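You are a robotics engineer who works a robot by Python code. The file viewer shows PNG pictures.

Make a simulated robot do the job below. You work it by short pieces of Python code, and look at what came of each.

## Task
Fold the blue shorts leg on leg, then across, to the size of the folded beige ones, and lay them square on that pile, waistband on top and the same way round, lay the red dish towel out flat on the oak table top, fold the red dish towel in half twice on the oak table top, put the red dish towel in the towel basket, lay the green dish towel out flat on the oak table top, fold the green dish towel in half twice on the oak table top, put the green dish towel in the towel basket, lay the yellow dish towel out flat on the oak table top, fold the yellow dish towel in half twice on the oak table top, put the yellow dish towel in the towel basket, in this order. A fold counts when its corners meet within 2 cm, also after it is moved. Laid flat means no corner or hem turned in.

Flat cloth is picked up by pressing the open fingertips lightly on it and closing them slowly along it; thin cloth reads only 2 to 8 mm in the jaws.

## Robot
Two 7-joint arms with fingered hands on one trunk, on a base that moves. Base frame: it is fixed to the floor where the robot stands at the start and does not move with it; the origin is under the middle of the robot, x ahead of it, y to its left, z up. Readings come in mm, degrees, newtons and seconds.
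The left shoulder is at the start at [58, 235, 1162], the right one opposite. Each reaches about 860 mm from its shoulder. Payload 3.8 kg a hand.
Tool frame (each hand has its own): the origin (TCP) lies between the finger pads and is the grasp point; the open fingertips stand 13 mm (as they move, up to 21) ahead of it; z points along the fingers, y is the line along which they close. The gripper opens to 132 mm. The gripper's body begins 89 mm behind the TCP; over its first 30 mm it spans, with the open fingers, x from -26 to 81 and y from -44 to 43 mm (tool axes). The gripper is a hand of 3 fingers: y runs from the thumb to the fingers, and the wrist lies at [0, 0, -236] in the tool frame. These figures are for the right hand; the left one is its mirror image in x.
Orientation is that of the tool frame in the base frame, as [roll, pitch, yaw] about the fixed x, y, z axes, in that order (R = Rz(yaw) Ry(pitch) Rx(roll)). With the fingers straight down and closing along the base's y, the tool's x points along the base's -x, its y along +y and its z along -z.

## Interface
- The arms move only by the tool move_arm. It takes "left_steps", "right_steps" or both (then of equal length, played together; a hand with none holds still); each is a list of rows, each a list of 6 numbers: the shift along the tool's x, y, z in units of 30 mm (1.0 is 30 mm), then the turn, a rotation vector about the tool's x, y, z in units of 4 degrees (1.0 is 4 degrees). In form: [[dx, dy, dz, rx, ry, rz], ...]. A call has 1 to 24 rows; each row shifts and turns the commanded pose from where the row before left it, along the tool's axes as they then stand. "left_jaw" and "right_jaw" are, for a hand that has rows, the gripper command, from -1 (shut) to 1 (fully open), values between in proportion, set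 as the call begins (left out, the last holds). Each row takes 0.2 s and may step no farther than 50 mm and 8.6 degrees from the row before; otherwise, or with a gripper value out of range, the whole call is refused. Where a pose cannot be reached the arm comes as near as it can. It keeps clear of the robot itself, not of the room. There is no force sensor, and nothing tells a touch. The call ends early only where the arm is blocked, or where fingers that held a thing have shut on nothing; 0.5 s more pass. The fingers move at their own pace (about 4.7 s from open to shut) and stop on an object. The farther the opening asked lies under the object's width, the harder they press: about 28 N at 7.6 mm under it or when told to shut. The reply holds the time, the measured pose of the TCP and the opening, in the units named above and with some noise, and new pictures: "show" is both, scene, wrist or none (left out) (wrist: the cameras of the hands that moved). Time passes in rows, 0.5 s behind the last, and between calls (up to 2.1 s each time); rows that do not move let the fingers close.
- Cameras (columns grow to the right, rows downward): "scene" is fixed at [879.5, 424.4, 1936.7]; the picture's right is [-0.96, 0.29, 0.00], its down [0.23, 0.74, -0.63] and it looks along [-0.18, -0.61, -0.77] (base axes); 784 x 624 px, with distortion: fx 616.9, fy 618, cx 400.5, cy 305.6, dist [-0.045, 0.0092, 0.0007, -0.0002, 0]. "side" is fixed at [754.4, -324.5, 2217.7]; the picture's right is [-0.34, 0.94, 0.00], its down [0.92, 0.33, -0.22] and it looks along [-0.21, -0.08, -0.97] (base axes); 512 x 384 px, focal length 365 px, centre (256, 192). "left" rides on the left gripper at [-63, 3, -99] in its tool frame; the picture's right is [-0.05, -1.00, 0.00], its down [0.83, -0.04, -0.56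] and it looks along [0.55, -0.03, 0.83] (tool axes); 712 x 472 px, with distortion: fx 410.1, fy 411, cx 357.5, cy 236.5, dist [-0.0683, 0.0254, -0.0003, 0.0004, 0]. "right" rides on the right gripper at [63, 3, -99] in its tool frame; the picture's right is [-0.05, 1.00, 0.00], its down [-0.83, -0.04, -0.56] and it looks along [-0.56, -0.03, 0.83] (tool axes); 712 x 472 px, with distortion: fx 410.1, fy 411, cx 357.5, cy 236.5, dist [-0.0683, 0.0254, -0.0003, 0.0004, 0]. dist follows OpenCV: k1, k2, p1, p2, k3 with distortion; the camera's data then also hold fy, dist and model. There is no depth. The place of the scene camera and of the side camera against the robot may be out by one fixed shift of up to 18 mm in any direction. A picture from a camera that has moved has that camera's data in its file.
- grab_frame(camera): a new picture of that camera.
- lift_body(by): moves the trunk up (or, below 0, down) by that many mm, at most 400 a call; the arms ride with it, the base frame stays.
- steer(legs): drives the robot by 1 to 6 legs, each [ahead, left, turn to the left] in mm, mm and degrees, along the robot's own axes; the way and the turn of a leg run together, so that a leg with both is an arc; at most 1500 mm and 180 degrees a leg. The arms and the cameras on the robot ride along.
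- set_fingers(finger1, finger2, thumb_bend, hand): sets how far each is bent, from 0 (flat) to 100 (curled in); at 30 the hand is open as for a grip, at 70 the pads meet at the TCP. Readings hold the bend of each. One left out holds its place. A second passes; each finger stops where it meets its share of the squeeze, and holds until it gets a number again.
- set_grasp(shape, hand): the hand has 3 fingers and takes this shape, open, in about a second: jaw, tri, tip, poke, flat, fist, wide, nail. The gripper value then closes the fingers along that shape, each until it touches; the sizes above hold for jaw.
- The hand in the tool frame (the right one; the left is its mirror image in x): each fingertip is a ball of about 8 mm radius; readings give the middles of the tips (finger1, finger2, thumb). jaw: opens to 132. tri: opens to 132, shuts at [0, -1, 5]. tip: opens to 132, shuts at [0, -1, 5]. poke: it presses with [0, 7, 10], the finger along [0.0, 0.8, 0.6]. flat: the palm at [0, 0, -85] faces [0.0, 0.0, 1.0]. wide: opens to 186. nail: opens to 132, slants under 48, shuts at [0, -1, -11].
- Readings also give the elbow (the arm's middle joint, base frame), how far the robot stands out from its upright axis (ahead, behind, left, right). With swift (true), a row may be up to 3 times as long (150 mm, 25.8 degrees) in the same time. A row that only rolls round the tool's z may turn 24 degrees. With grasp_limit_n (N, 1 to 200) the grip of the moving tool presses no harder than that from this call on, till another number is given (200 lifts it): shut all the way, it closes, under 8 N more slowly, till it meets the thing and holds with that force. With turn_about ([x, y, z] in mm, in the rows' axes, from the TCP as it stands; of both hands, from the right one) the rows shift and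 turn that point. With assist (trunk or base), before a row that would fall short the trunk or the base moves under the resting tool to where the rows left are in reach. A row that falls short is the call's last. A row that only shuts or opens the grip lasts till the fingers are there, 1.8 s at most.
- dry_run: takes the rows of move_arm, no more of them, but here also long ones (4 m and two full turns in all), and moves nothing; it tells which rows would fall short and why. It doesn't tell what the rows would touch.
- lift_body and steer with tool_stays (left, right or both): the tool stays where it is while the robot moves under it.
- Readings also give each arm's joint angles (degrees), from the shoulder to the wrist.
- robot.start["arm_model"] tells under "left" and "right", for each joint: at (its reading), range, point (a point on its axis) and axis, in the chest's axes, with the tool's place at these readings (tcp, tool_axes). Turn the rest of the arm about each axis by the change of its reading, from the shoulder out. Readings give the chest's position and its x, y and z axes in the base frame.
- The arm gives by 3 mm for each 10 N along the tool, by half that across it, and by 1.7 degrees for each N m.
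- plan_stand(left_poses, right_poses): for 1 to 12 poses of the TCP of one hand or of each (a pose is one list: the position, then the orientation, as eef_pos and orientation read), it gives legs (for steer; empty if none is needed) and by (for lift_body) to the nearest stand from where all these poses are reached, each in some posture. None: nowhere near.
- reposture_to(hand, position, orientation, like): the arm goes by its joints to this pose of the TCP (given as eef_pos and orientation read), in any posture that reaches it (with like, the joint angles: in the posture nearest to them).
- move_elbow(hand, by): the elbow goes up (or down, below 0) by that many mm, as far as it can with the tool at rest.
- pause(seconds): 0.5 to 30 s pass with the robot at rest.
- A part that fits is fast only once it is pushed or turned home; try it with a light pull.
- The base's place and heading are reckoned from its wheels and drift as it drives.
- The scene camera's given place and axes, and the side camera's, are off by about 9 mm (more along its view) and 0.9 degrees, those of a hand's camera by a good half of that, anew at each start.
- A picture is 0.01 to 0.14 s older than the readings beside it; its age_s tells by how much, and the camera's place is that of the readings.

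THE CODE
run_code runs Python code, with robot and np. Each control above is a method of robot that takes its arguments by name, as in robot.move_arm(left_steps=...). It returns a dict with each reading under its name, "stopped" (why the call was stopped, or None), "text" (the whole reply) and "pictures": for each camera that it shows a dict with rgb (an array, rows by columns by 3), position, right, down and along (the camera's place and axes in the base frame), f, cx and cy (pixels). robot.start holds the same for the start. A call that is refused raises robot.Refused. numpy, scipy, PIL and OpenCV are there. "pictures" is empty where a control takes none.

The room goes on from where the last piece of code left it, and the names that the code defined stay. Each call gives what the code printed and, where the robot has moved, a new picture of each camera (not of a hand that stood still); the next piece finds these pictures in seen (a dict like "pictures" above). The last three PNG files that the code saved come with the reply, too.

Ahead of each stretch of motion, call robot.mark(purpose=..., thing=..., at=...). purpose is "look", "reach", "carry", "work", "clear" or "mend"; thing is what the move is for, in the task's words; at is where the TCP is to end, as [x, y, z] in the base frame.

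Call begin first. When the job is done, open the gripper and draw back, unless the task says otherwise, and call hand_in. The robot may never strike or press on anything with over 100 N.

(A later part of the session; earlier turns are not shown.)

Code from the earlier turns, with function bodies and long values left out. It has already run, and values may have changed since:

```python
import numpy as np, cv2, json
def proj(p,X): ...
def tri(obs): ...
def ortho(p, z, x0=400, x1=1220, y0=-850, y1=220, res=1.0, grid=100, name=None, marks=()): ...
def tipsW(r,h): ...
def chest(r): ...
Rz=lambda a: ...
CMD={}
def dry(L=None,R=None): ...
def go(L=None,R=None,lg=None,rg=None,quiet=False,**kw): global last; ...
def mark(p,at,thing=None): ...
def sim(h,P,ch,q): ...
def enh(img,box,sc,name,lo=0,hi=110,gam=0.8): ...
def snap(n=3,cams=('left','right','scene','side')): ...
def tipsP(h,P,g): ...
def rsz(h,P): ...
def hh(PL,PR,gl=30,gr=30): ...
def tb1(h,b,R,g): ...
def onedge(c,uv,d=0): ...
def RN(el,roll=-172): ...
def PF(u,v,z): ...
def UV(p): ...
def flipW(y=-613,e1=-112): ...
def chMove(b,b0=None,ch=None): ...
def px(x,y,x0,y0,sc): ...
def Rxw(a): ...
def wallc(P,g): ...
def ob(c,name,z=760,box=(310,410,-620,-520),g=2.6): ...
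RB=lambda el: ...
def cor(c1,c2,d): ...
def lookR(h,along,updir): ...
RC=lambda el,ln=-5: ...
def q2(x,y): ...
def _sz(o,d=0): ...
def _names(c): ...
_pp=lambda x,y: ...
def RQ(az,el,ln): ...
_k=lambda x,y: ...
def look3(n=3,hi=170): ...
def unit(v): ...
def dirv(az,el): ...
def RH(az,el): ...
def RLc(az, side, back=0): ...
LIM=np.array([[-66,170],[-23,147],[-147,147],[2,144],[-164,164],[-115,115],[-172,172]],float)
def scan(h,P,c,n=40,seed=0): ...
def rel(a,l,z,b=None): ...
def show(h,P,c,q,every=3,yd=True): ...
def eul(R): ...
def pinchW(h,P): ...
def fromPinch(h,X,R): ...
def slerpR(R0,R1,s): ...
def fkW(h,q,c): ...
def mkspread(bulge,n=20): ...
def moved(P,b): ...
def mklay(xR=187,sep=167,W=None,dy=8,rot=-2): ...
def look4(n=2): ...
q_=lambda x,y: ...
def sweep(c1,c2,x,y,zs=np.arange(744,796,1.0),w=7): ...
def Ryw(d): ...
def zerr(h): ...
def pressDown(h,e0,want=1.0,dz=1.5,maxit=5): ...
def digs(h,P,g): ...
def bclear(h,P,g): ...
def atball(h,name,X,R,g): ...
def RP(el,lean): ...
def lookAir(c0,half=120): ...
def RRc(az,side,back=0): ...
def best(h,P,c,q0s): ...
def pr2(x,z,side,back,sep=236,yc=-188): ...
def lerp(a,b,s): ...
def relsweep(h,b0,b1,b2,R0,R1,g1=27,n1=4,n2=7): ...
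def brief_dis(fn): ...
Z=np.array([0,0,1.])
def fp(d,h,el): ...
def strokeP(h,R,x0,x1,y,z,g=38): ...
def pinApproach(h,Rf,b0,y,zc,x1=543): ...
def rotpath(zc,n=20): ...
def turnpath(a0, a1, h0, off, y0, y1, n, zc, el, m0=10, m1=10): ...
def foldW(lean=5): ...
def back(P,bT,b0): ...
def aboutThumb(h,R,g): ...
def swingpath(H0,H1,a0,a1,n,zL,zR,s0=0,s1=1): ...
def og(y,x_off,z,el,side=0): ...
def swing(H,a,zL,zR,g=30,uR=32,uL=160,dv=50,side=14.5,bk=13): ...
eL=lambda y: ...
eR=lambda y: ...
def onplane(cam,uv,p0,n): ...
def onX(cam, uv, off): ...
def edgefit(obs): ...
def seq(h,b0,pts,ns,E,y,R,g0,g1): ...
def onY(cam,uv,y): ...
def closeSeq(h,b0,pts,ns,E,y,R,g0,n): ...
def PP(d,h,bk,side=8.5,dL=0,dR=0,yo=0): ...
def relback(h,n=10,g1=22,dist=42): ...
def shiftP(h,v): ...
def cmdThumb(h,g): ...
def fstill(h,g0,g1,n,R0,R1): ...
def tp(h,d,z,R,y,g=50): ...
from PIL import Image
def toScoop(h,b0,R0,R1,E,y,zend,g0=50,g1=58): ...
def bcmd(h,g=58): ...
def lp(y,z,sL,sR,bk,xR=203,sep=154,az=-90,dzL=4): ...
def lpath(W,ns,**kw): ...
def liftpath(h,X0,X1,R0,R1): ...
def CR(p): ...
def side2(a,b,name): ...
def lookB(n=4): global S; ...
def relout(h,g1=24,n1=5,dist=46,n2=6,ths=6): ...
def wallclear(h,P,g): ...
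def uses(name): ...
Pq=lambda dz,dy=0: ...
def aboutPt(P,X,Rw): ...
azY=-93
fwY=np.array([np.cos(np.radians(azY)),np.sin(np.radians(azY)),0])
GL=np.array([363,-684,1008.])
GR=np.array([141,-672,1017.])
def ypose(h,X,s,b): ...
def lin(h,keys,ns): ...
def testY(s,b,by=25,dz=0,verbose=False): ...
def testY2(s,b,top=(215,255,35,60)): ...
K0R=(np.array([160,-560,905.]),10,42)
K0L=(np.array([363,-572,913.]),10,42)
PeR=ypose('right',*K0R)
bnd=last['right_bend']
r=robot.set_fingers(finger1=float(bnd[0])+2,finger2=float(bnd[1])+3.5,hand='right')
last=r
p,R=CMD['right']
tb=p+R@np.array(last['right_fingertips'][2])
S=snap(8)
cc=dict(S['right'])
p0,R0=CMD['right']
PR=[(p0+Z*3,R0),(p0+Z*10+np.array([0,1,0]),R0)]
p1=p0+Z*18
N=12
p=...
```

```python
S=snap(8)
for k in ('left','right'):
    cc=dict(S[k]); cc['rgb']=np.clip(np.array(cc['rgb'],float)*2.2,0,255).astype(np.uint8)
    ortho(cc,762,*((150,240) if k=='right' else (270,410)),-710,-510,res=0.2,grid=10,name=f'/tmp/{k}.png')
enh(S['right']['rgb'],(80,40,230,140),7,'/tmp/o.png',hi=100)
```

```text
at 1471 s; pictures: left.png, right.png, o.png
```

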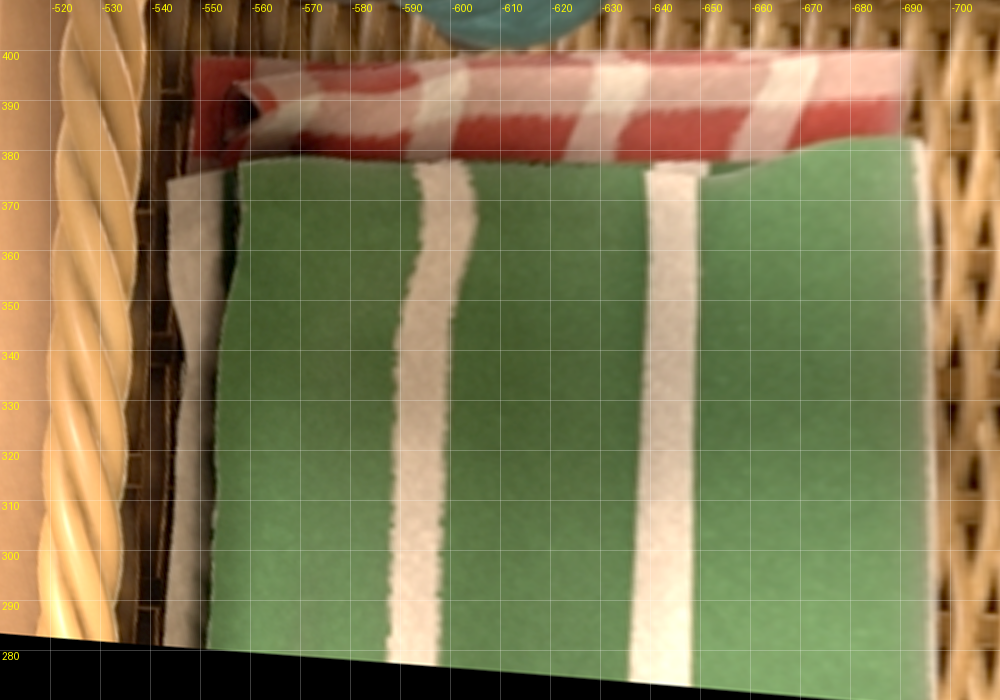

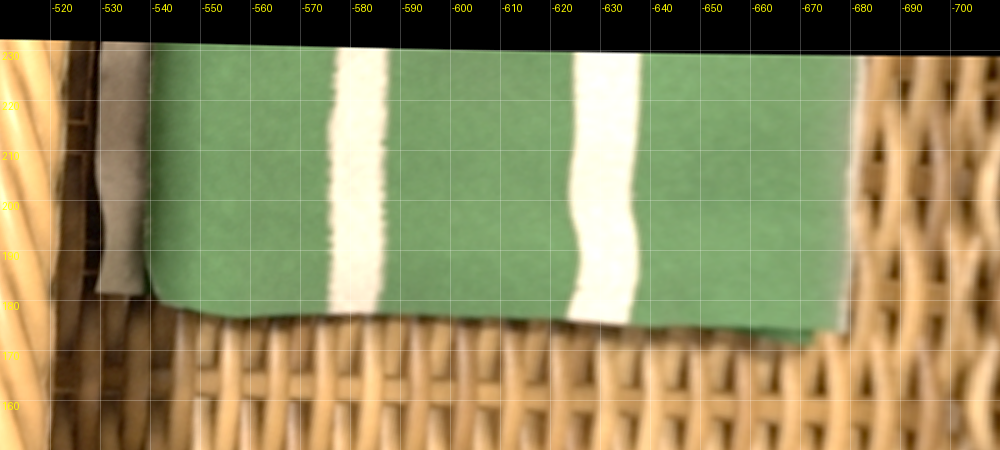

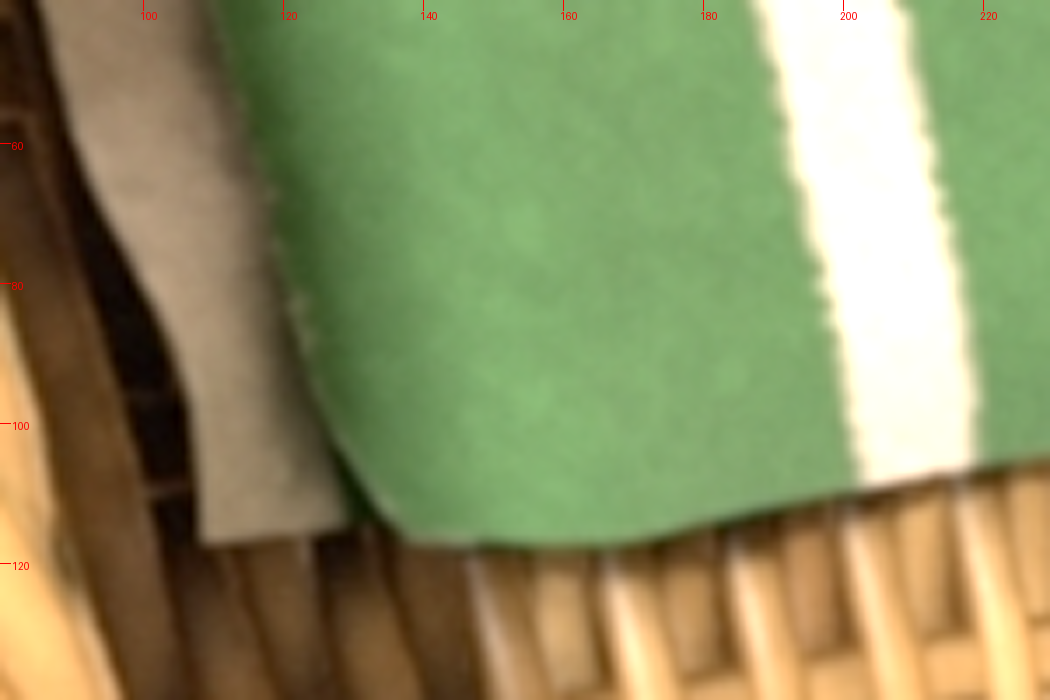

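```python
TH='yellow dish towel'
def testY3(s,b):
    ch=chest(last)
    for h,G,sg,K in (('left',GL,1,K0L),('right',GR,-1,K0R)):
        keys=[K,(G+np.array([0,95,-45]),s,85),(G+np.array([0,60,-20]),s,b),(G+np.array([0,0,-5]),s,b),(G+np.array([0,0,25]),s,b),(G,s,b),(G+np.array([0,70,40]),s,b-10),(G+np.array([0,135,150]),s+8,88),(G+np.array([0,215,255]),30,55)]
        P=lin(h,keys,[6,6,3,2,2,4,6,6])
        o=sim(h,P,ch,last[h+'_joint angles'])
        q=np.array([x[1] for x in o]); err=max(x[0] for x in o)
        m=np.minimum(q-LIM[:,0],LIM[:,1]-q).min(0)
        print(h,s,b,'err',round(err,1),'margins',np.round(m).astype(int),'grip q',np.round(o[18][1]).astype(int),'min el z',int(min(x[2][2] for x in o)),'min wr z',int(min(x[3][2] for x in o)),'wr',np.round(o[14][3]),'end',np.round(o[-1][1]).astype(int))
for s,b in [(8,122),(12,122),(8,128),(14,118),(4,125)]: testY3(s,b)
```

```text
left 8 122 err 0.2 margins [73 58 93  9 67 53 33] grip q [ 57  35 -48  74 -96 -47 138] min el z 921 min wr z 862 wr [ 407. -482.  878.] end [ 97  87 -34 120  96 -62  47]
right 8 122 err 0.2 margins [62 58 63  6 86 31 49] grip q [ 76  35 -82  77 -63 -77 122] min el z 996 min wr z 869 wr [ 118. -467.  885.] end [108  71 -37 125  78 -80  74]
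left 12 122 err 0.2 margins [71 57 93 11 57 54 27] grip q [  54   34  -43   73 -107  -41  145] min el z 903 min wr z 864 wr [ 424. -486.  879.] end [ 99  88 -38 120  97 -60  47]
right 12 122 err 0.2 margins [60 60 67  6 85 36 48] grip q [ 74  37 -78  78 -67 -71 123] min el z 991 min wr z 871 wr [ 101. -469.  887.] end [110  73 -40 125  79 -77  74]
left 8 128 err 0.2 margins [74 55 93 10 59 53 25] grip q [  59   32  -51   65 -105  -55  146] min el z 918 min wr z 842 wr [ 407. -497.  857.] end [ 96  86 -34 120  95 -62  47]
right 8 128 err 0.2 margins [62 54 62  6 86 29 44] grip q [ 76  32 -83  69 -69 -80 127] min el z 989 min wr z 849 wr [ 117. -481.  865.] end [108  71 -37 125  78 -80  74]
left 14 118 err 0.2 margins [69 55 93 11 56 55 28] grip q [  52   35  -37   77 -107  -32  143] min el z 891 min wr z 879 wr [ 432. -480.  895.] end [101  89 -41 120  97 -59  47]
right 14 118 err 0.2 margins [59 62 70  6 84 36 51] grip q [ 72  40 -76  83 -65 -66 120] min el z 992 min wr z 886 wr [  93. -462.  902.] end [111  74 -42 126  80 -76  74]
left 4 125 err 0.2 margins [76 56 92  9 69 51 34] grip q [ 60  34 -55  70 -92 -57 137] min el z 930 min wr z 851 wr [ 390. -487.  866.] end [ 94  85 -31 120  95 -64  47]
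right 4 125 err 0.2 margins [64 54 60  7 87 24 47] grip q [ 78  31 -86  71 -61 -84 125] min el z 998 min wr z 858 wr [ 134. -473.  874.] end [106  69 -34 125  77 -82  73]
at 1471 s; pictures: none, as the robot has not moved
```

```python
sY,bY,gY=10,116,64
RLy=RLc(azY,sY,bY); RRy=RRc(azY,sY,bY)
TL=np.array([362,-684,989.]); TR=np.array([141,-672,998.])   # hem points to be gripped
def preY(h,T,Ry):
    p0,R0=CMD[h]; Pe=tb1(h,T-fwY*52-Z*18,Ry,gY); N=12; P=[]
    for i in range(1,N+1):
        t=i/N; P.append((p0+(Pe[0]-p0)*np.array([t,t**1.5,1-(1-t)**1.5]),slerpR(R0,Ry,t)))
    return P
PL=preY('left',TL,RLy); PR=preY('right',TR,RRy)
print(rsz('left',PL),hh(PL,PR,gY,gY))
qL=show('left',PL,chest(last),last['left_joint angles'],3); qR=show('right',PR,chest(last),last['right_joint angles'],3)
print([np.round(x[3]) for x in qL[-3:]])
print([bclear('left',p,gY)[0] for p in PL],[bclear('right',p,gY)[0] for p in PR])
if dry(PL,PR):
    mark('reach',list(PR[-1][0]))
    go(PL,PR,lg=gY,rg=gY)
```

```text
([11, 10, 10, 10, 9, 9, 8, 8, 7, 7, 6, 5], [6.2, 6.2, 6.2, 6.2, 6.2, 6.2, 6.2, 6.2, 6.2, 6.2, 6.2, 6.2]) [72, 73, 75, 76, 78, 79, 81, 82, 84, 85, 87, 88]
l 2 0.0 [ 65.  62. -52. 120.  20. -59.  72.] el [ 678. -230. 1056.] tcp [ 365. -575.  948.] 73 (305, 511, 358)
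l 5 0.0 [ 55.  58. -49. 120.  -8. -53.  79.] el [ 677. -207. 1014.] tcp [ 365. -584.  974.] 61 (339, 533, 375)
l 8 0.1 [ 47.  50. -44. 113. -41. -44.  90.] el [ 656. -185.  959.] tcp [ 366. -596.  994.] 49 (358, 554, 365)
l 11 0.1 [ 43.  40. -40.  97. -85. -39. 119.] el [ 616. -179.  918.] tcp [ 367. -610. 1005.] 35 (369, 558, 329)
r 2 0.1 [ 78.  48. -67. 119.  13. -81.  89.] el [-171. -317. 1061.] tcp [ 155. -561.  946.] 87 (309, 379, 360)
r 5 0.1 [ 76.  47. -72. 120. -11. -82.  93.] el [-174. -310. 1046.] tcp [ 152. -571.  977.] 74 (340, 385, 377)
r 8 0.1 [ 73.  46. -77. 114. -35. -81.  99.] el [-171. -305. 1029.] tcp [ 148. -584. 1001.] 61 (355, 391, 366)
r 11 0.2 [ 72.  42. -81. 100. -58. -81. 109.] el [-156. -305. 1013.] tcp [ 144. -598. 1014.] 47 (360, 392, 330)
[array([ 419., -377.,  944.]), array([ 419., -389.,  924.]), array([ 419., -404.,  903.])]
[50, 57, 63, 66, 70, 74, 79, 84, 86, 87, 88, 84] [39, 48, 57, 64, 68, 73, 79, 85, 92, 94, 93, 92]
every row is in reach
t 1473.7 stopped None base [203.7, 25.2, -88.3] chest [205.5, 11.0, 1146.0] trunk [-442.0, 40.0]
  left [367.7, -609.5, 1006.4] [64.4, -4.3, -11.9] gap 63.6 q [ 44.  41. -41.  97. -84. -40. 119.] el [ 618. -180.  921.]
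  right [144.3, -597.4, 1013.9] [64.4, 4.3, 6.1] gap 63.2 q [ 72.  42. -81. 100. -58. -81. 110.] el [-155. -305. 1013.]
  err left [1.  0.9 1.2] [0.1 0.1 0.1] gap 63.6 tipz [1043.4 1045.7  971.3]
  err right [ 0.2  0.9 -0.3] [ 0.1 -0.1  0.1] gap 63.2 tipz [1051.  1052.4  978.6]
at 1474 s; pictures: scene, right, left, side
```

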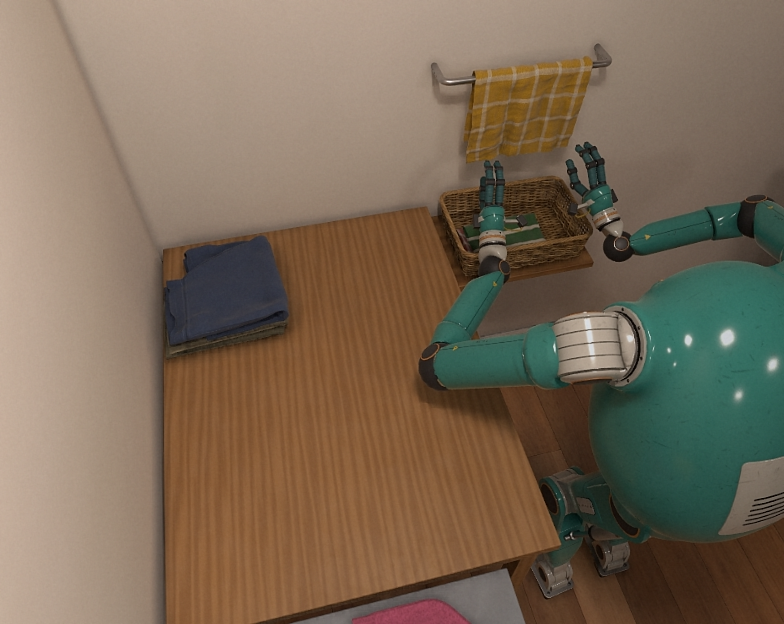

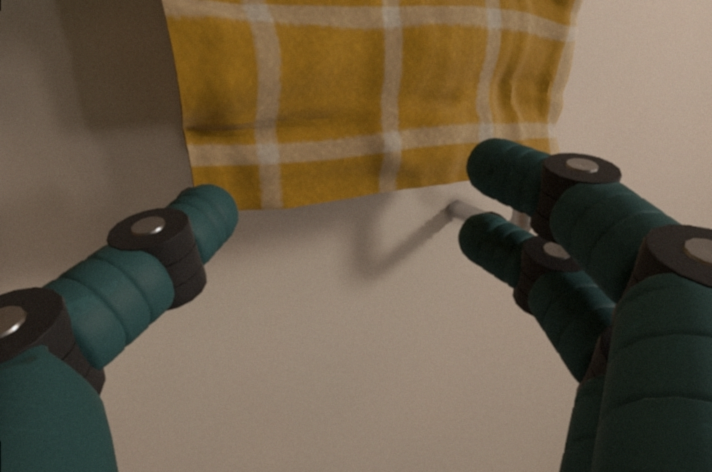

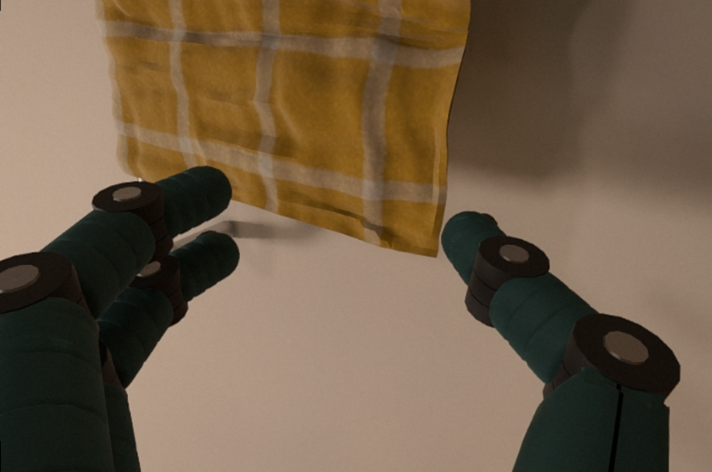

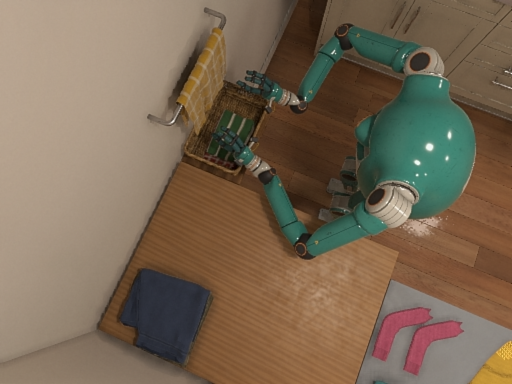

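```python
S=snap(6); S0y=S
from PIL import ImageDraw
def marked(cam,box,sc,pts,name,hi=190):
    enh(cam['rgb'],box,sc,name,hi=hi); I=Image.open(name).convert('RGB'); d_=ImageDraw.Draw(I)
    for X in pts:
        u,v=proj(cam,X); x=(u+0.5-box[0])*sc; y=(v+0.5-box[1])*sc; d_.ellipse([x-4,y-4,x+4,y+4],outline=(255,0,255),width=2)
    I.save(name)
pts=list(tipsW(last,'left'))+list(tipsW(last,'right'))
marked(S['scene'],(450,125,620,215),6,pts,'/tmp/a.png'); marked(S['side'],(180,55,290,160),8,pts,'/tmp/b.png')
print('L corner',tri([(S['left'],(437,256)),(S['scene'],(465.7,163))]),tri([(S['left'],(437,256)),(S['side'],(197,135.3))]))
print('R stripe end',tri([(S['right'],(271,208)),(S['scene'],(571,136))]))
print('L stripe end',tri([(S['left'],(372,243)),(S['scene'],(466.3,151.3))]))
print('R hem stripe',tri([(S['right'],(188,155)),(S['scene'],(558,147))]),'L hem stripe',tri([(S['left'],(441,194)),(S['scene'],(476.8,160.5))]))
```

```text
L corner (array([ 387.4, -673.3,  991.4]), [3.6061196792224535, 3.6061196792226085]) (array([ 386.9, -676.6,  991.5]), [4.951258323015571, 4.95125832301571])
R stripe end (array([ 111.3, -682.2, 1012.7]), [5.730434362361284, 5.730434362361182])
L stripe end (array([ 389. , -675.9, 1023.5]), [4.567592207533259, 4.5675922075332425])
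R hem stripe (array([ 140.3, -683.8,  981.9]), [6.999502613279864, 6.999502613279725]) L hem stripe (array([ 359.8, -672.9,  993.7]), [3.7908039571360472, 3.790803957136099])
at 1474 s; pictures: a.png, b.png
```

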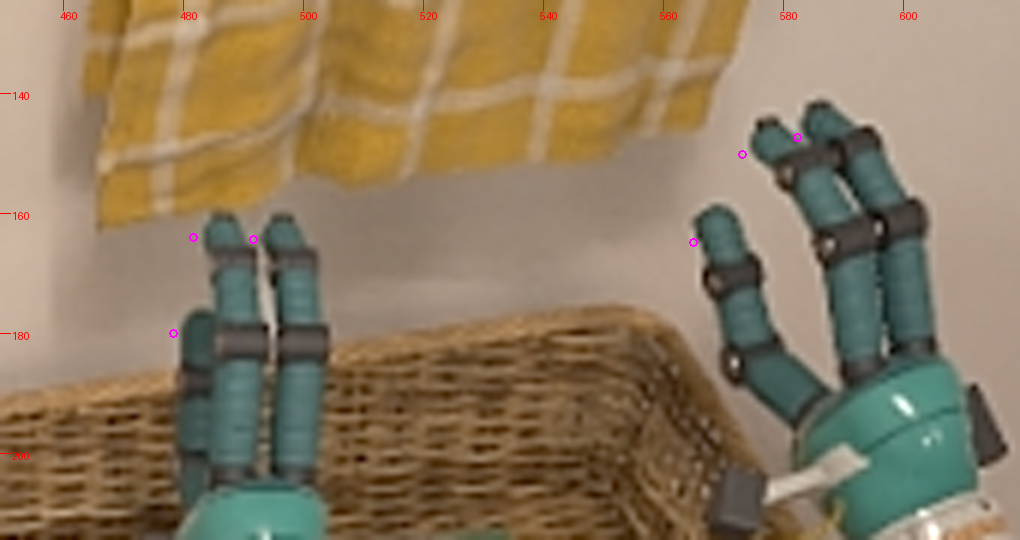

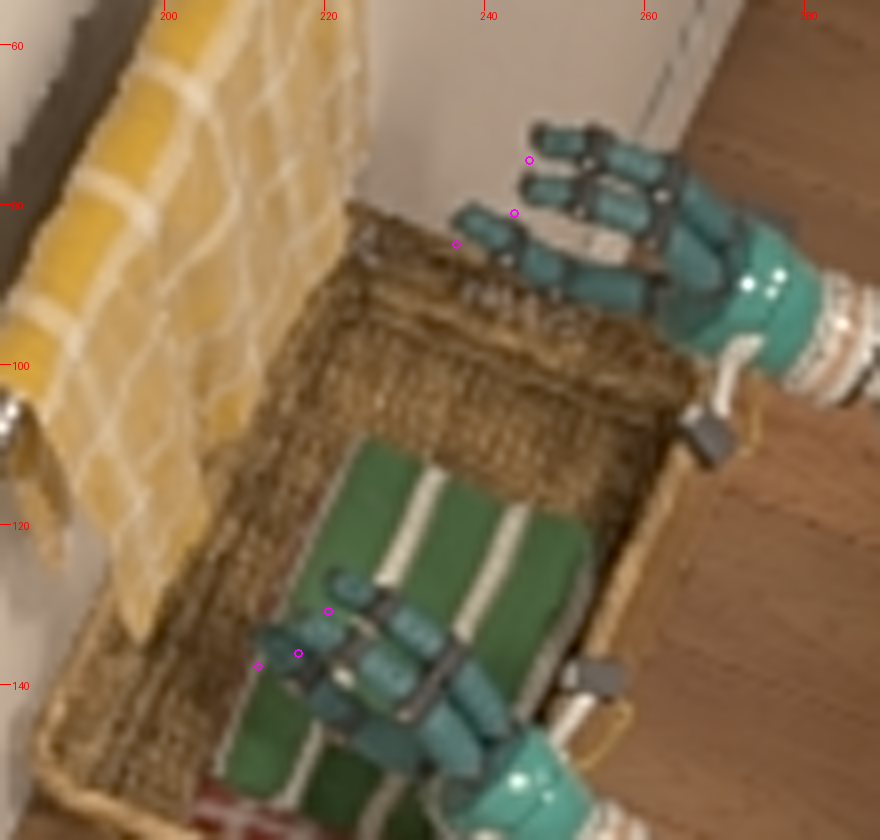

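```python
oL=np.array([5,-1]); oR=np.array([4.2,-2.5]); oS=np.array([2,-3.2])
A=np.array
print('L corner',tri([(S['left'],(437,256)),(S['scene'],A([465.7,163])-oL),(S['side'],A([197,135.3])-oS)]))
print('L hem stripe',tri([(S['left'],(441,194)),(S['scene'],A([476.8,160.5])-oL)]))
print('L stripe end',tri([(S['left'],(372,243)),(S['scene'],A([466.3,151.3])-oL)]))
print('R corner',tri([(S['scene'],A([566.5,145.5])-oR),(S['side'],A([226.5,73])-oS)]),'+cam',tri([(S['right'],(195,212)),(S['scene'],A([566.5,145.5])-oR),(S['side'],A([226.5,73])-oS)]))
print('R hem stripe',tri([(S['right'],(188,155)),(S['scene'],A([558,147])-oR)]))
print('R stripe end',tri([(S['right'],(271,208)),(S['scene'],A([571,136])-oR)]))
print('R crossing',tri([(S['right'],(267,152)),(S['scene'],A([560.5,137.3])-oR)]))
print(tipsW(last,'left'),tipsW(last,'right'))
```

```text
L corner (array([ 394.5, -680.6,  989.7]), [1.4612993915267765, 1.4998615902884485, 0.8235456464564737])
L hem stripe (array([ 365.8, -678.6,  992. ]), [1.5818958662474936, 1.5818958662476164])
L stripe end (array([ 395.5, -680.9, 1022.7]), [0.587541239636968, 0.5875412396371085])
R corner (array([ 129.9, -671.2,  988.5]), [1.2701563710312556, 1.2701563710313142]) +cam (array([ 124.3, -676.6,  978.9]), [2.06127443428232, 4.0595524493320685, 2.7515360151589343])
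R hem stripe (array([ 146. , -682. ,  979.3]), [1.2569336949896999, 1.2569336949897485])
R stripe end (array([ 118.3, -678.2, 1010.1]), [0.5554283981567044, 0.5554283981566857])
R crossing (array([ 145.3, -679.2, 1011. ]), [0.6442546090698174, 0.6442546090697916])
[[ 356.1 -594.2 1043.4]
 [ 379.  -598.7 1045.7]
 [ 366.2 -630.8  971.3]] [[ 158.1 -583.1 1051. ]
 [ 133.2 -585.8 1052.4]
 [ 144.3 -619.3  978.6]]
at 1474 s; pictures: none, as the robot has not moved
```

```python
TL=np.array([375.5,-680,991.]); TR=np.array([138,-681,979.])
def thumbseq(h,T,Ry,pts,ns,g):
    b=bcmd(h,g); P=[]
    for (d,z),n in zip(pts,ns):
        e=T+np.array([0,-d,z])
        for i in range(1,n+1): P.append(tb1(h,b+(e-b)*i/n,Ry,g))
        b=e
    return P
pts=[(-26,-17),(2,-16),(19,-12),(21,-1),(18,9)]; ns=[3,2,2,2,2]
PL=thumbseq('left',TL,RLy,pts,ns,gY); PR=thumbseq('right',TR,RRy,pts,ns,gY)
for h,P in (('left',PL),('right',PR)):
    o=sim(h,P,chest(last),last[h+'_joint angles']); print(h,[np.round(x[3]) for x in o[4:8]],np.round(o[-1][1]))
print([bclear('left',p,gY)[0] for p in PL],[bclear('right',p,gY)[0] for p in PR])
if dry(PL,PR):
    mark('reach',list(PR[-1][0]))
    go(PL,PR)
```

```text
left [array([ 429., -453.,  907.]), array([ 429., -462.,  909.]), array([ 429., -470.,  911.]), array([ 430., -472.,  917.])] [ 53.  39. -40.  85. -86. -35. 127.]
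right [array([ 108., -450.,  895.]), array([ 108., -459.,  897.]), array([ 108., -467.,  899.]), array([ 108., -468.,  904.])] [ 77.  39. -80.  83. -56. -71. 119.]
[83, 83, 83, 84, 84, 86, 88, 94, 99, 104, 109] [86, 80, 73, 74, 74, 76, 78, 83, 89, 93, 98]
every row is in reach
t 1476.9 stopped None base [203.7, 25.2, -88.3] chest [205.4, 10.6, 1146.1] trunk [-442.0, 40.0]
  left [376.8, -675.2, 1033.7] [64.4, -4.3, -11.9] gap 63.6 q [ 53.  39. -40.  85. -85. -35. 126.] el [ 601. -224.  944.]
  right [138.6, -677.2, 1020.9] [64.4, 4.1, 6.0] gap 63.2 q [ 76.  39. -79.  83. -57. -70. 118.] el [-131. -321. 1024.]
  err left [-0.6  1.1 -0.5] [0.1 0.1 0.1] gap 63.6 tipz [1070.7 1073.   998.6]
  err right [ 0.3  0.  -1.3] [ 0.1 -0.3 -0. ] gap 63.2 tipz [1058.1 1059.4  985.6]
at 1477 s; pictures: scene, right, left, side
```

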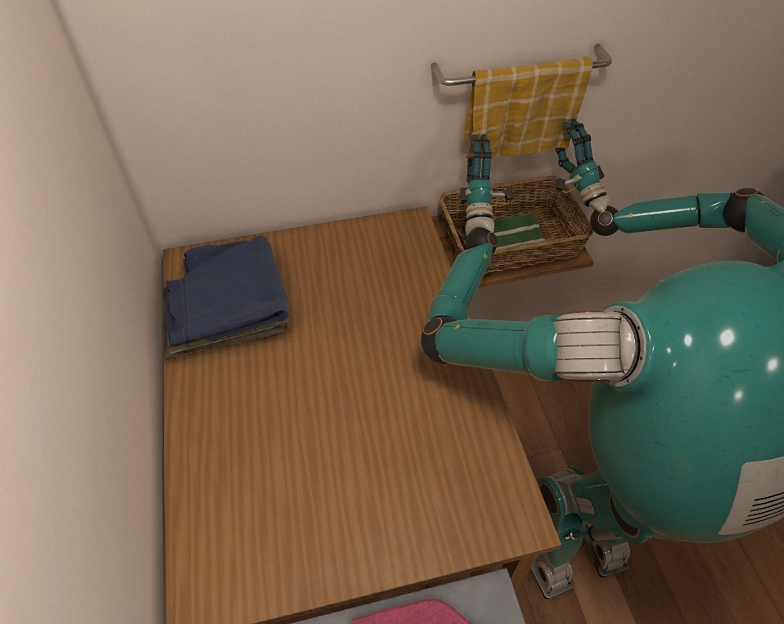

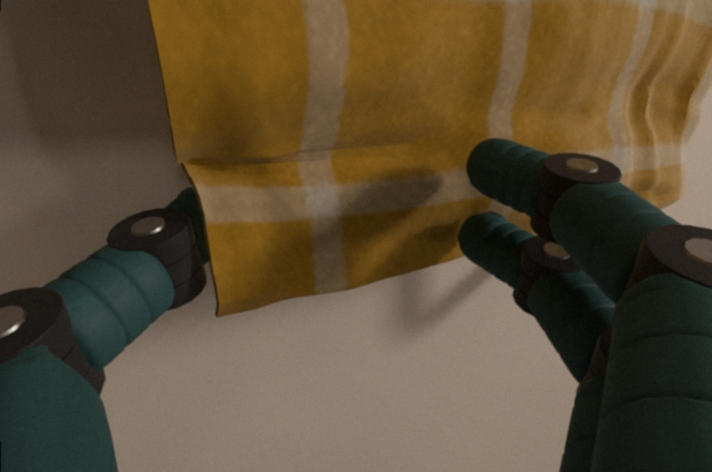

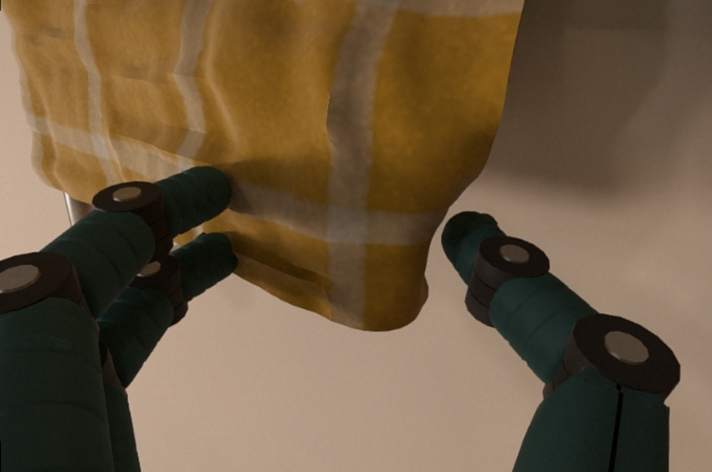

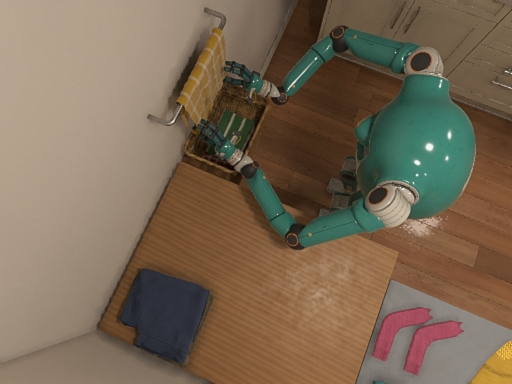

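```python
S=snap(6)
enh(S['left']['rgb'],(180,80,560,360),2.8,'/tmp/left.png',hi=130)
enh(S['scene']['rgb'],(450,100,530,190),10,'/tmp/a.png',hi=190)
enh(S['side']['rgb'],(175,95,235,155),14,'/tmp/b.png',hi=200)
print(tipsW(last,'left'),S['left']['position'])
```

```text
[[ 365.2 -659.9 1070.7]
 [ 388.1 -664.4 1073. ]
 [ 375.3 -696.5  998.6]] [ 331.3 -574.1  984. ]
at 1477 s; pictures: left.png, a.png, b.png
```

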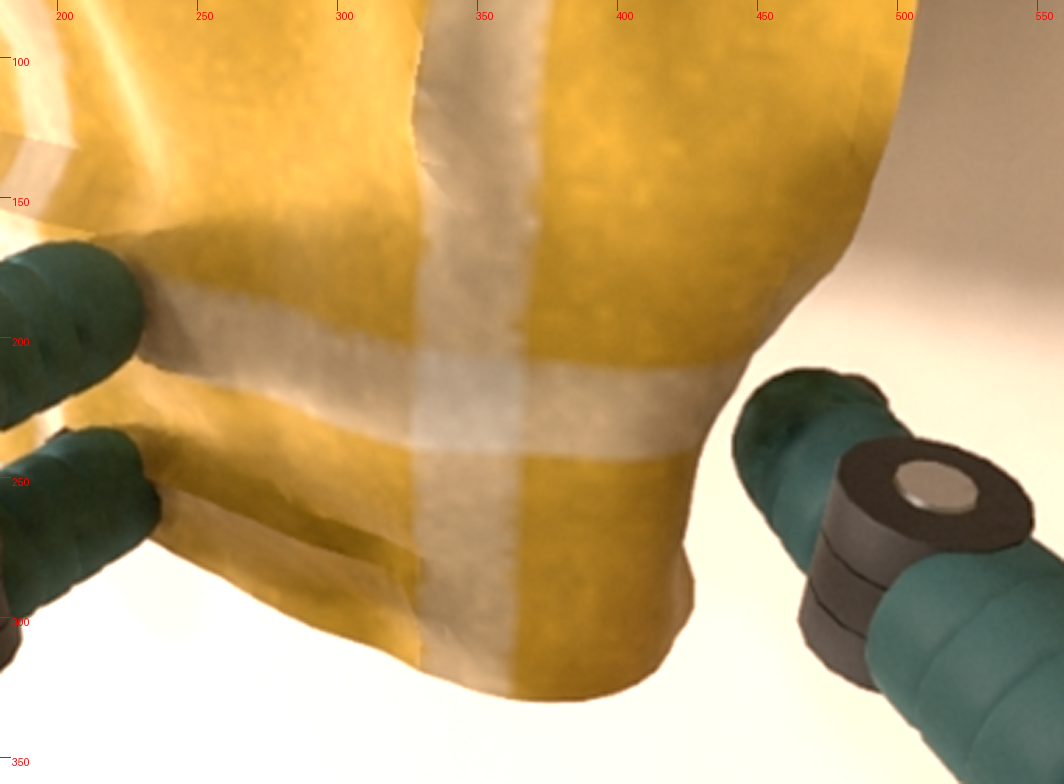

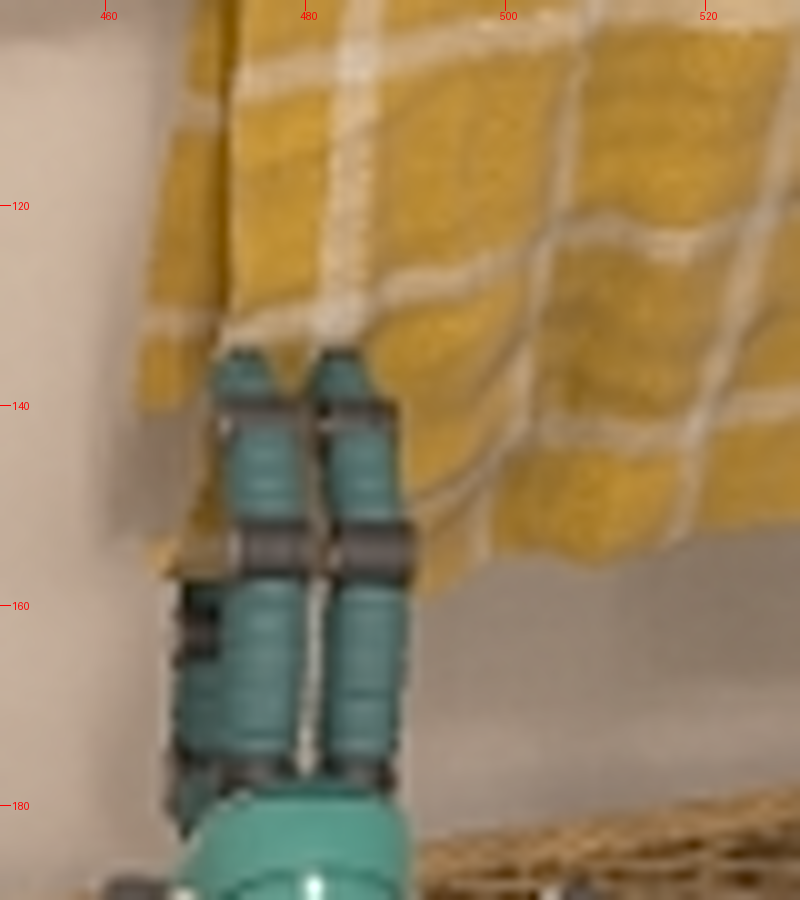

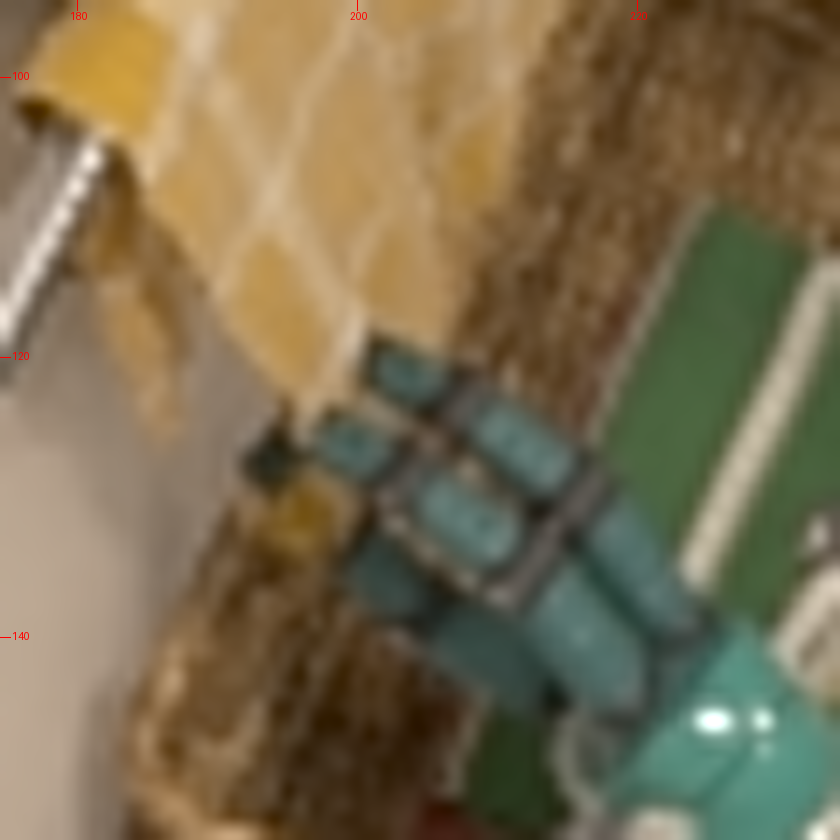

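```python
RLy2=RLc(azY,sY,120); gL=78
b0_=bcmd('left',gY); PL=[]
for i,(d,z) in enumerate([(16,1),(14,-8),(13,-16),(16,-20),(24,-20)]):
    PL.append(tb1('left',TL+np.array([0,-d,z]),slerpR(RLy,RLy2,min(1,(i+1)/4)),min(gL,gY+5.6*(i+1))))
o=sim('left',PL,chest(last),last['left_joint angles']); print([np.round(x[3]) for x in o],np.round(o[-1][1]), np.round(tipsP('left',PL[-1],gL)))
mark('mend',list(PL[-1][0]))
go(PL,None,lg=gL)
```

```text
[array([ 429., -467.,  923.]), array([ 430., -465.,  912.]), array([ 429., -465.,  901.]), array([ 429., -469.,  893.]), array([ 429., -477.,  894.])] [ 54.  38. -44.  77. -98. -42. 139.] [[ 366. -655. 1052.]
 [ 390. -660. 1054.]
 [ 376. -704.  971.]]
t 1478.8 stopped None base [203.7, 25.2, -88.3] chest [205.4, 10.5, 1146.1] trunk [-442.0, 40.0]
  left [377.8, -675.5, 1009.0] [60.4, -4.9, -11.6] gap 76.8 q [ 54.  38. -44.  78. -98. -42. 138.] el [ 590. -229.  942.]
  right [138.6, -677.3, 1020.8] [64.4, 4.1, 6.0] gap 63.2 q [ 76.  39. -79.  83. -57. -70. 118.] el [-131. -321. 1024.]
  err left [ 0.1  1.  -0.7] [0.  0.1 0.1] gap 76.8 tipz [1051.  1051.9  969.2]
at 1479 s; pictures: scene, left, side
```

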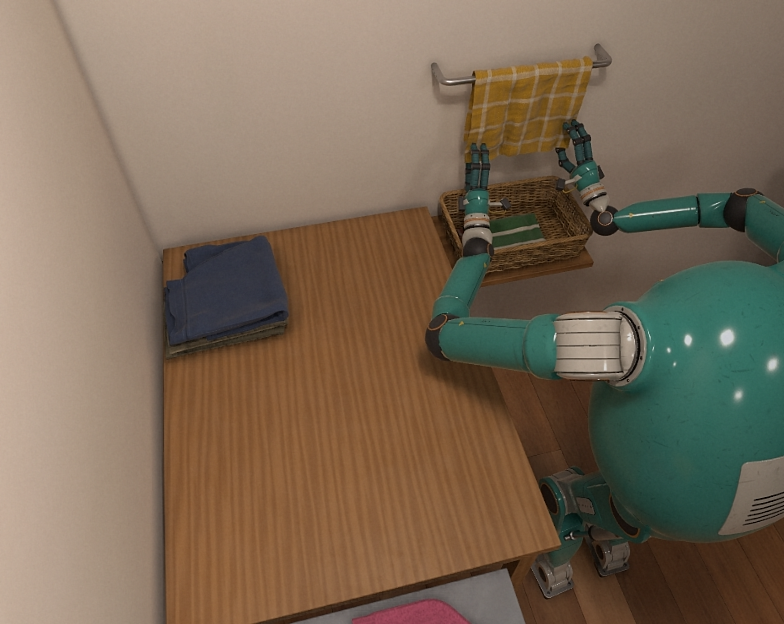

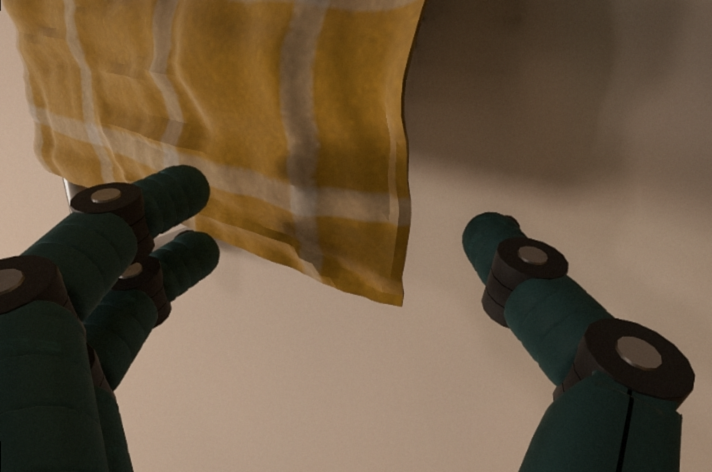

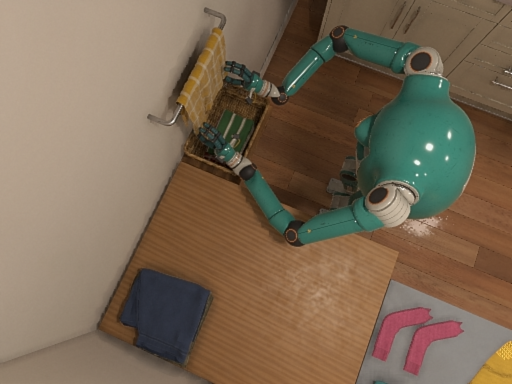

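```python
S=snap(6)
a,b=S0y['left'],S['left']
for nm,u,v in [('corner',(437,256),(402,305)),('hem stripe inner',(445,186),(411,201)),('hem stripe outer',(442,204),(409,226)),('crossing',(374,186),(306,200)),('stripe end',(372,243),(312,275)),('2nd hem stripe',(463,57),(424,3))]:
    print(nm,tri([(a,u),(b,v)]))
enh(S['left']['rgb'],(250,100,560,340),3.3,'/tmp/left.png',hi=130)
```

```text
corner (array([ 396.5, -686.4,  991.3]), [0.7980485783361605, 0.7980485783361336])
hem stripe inner (array([ 363.9, -690.3,  993.9]), [0.48362352828529676, 0.4836235282852517])
hem stripe outer (array([ 373.2, -693.9,  994.8]), [0.31509807566684694, 0.315098075666735])
crossing (array([ 367.1, -678.3, 1023.5]), [0.6924545315191943, 0.6924545315191762])
stripe end (array([ 397.1, -686. , 1025. ]), [0.08251536437163635, 0.08251536437171428])
2nd hem stripe (array([ 310.8, -685.6,  994.5]), [1.5477486751620169, 1.5477486751620404])
at 1480 s; pictures: left.png
```

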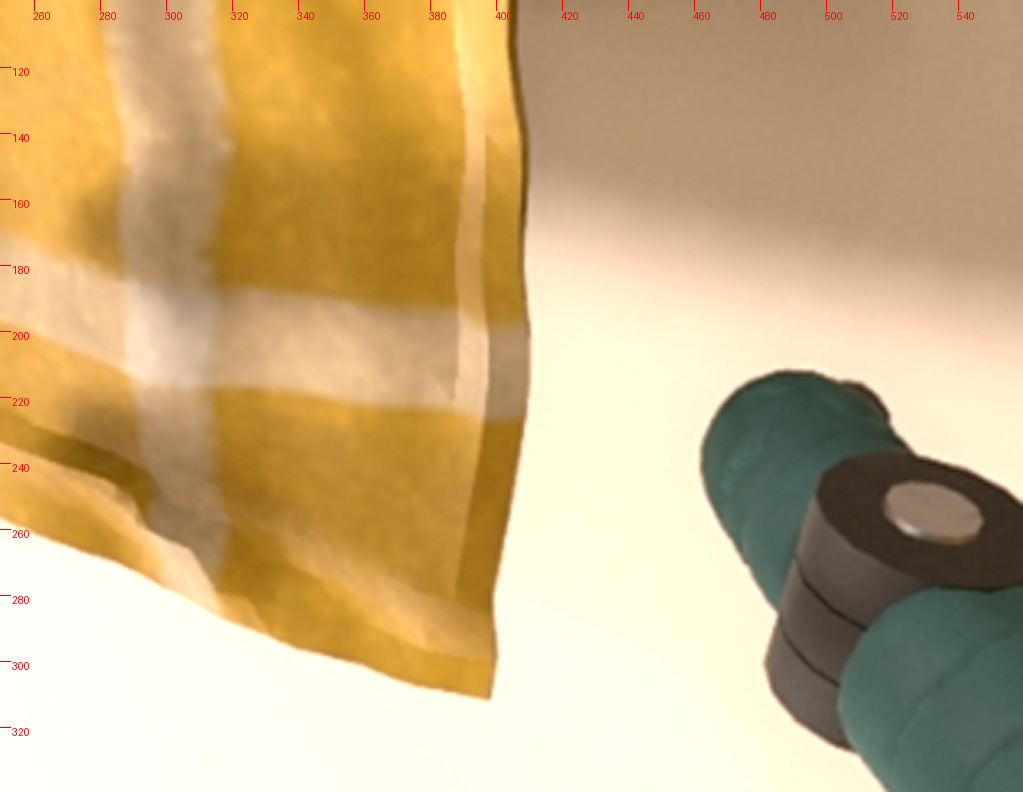

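```python
TL=np.array([377,-691,993.])
PL=thumbseq('left',TL,RLy2,[(22,-16),(22,0),(17,9),(10,12)],[2,2,2,2],gL)
o=sim('left',PL,chest(last),last['left_joint angles']); print([np.round(x[3]) for x in o[:3]], np.round(tipsP('left',PL[3],gL)))
mark('reach',list(PL[-1][0]))
go(PL,None)
```

```text
[array([ 430., -482.,  896.]), array([ 431., -486.,  899.]), array([ 431., -486.,  907.])] [[ 368. -664. 1074.]
 [ 391. -669. 1076.]
 [ 377. -713.  993.]]
t 1481.5 stopped None base [203.7, 25.2, -88.3] chest [205.4, 10.7, 1146.1] trunk [-442.0, 40.0]
  left [379.4, -672.9, 1042.7] [60.5, -4.9, -11.6] gap 76.8 q [ 54.  39. -41.  83. -92. -38. 132.] el [ 599. -227.  947.]
  right [138.7, -677.1, 1020.9] [64.4, 4.1, 6.0] gap 63.2 q [ 76.  39. -79.  83. -57. -70. 118.] el [-131. -321. 1024.]
  err left [ 0.2  0.6 -1. ] [0.1 0.1 0.1] gap 76.8 tipz [1084.7 1085.6 1002.9]
at 1482 s; pictures: scene, left, side
```

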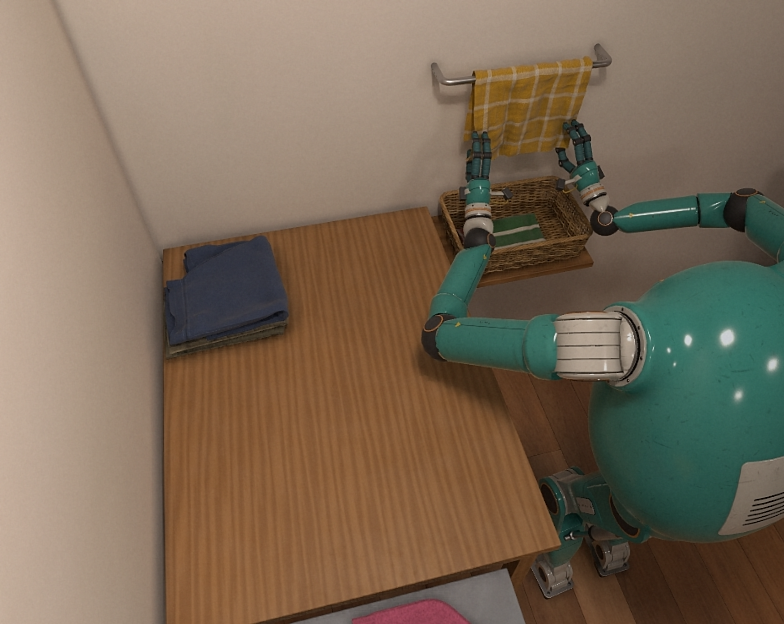

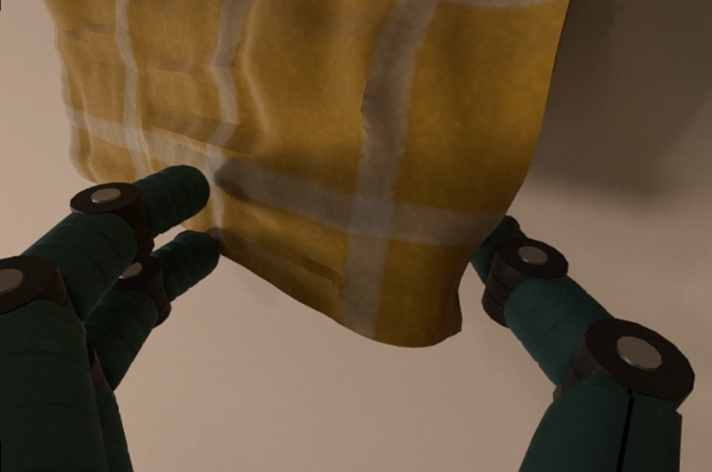

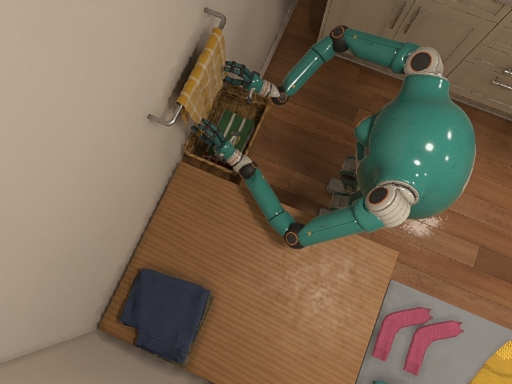

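```python
S=snap(8)
enh(S['left']['rgb'],(330,130,580,370),4.2,'/tmp/left.png',hi=100)
enh(S['scene']['rgb'],(450,110,510,180),13,'/tmp/a.png',hi=190)
enh(S['side']['rgb'],(175,105,225,150),18,'/tmp/b.png',hi=200)
print(tipsW(last,'left'),S['left']['position'])
```

```text
[[ 367.7 -651.4 1084.7]
 [ 390.9 -657.1 1085.6]
 [ 377.6 -700.1 1002.9]] [ 333.5 -575.7  986.3]
at 1482 s; pictures: left.png, a.png, b.png
```

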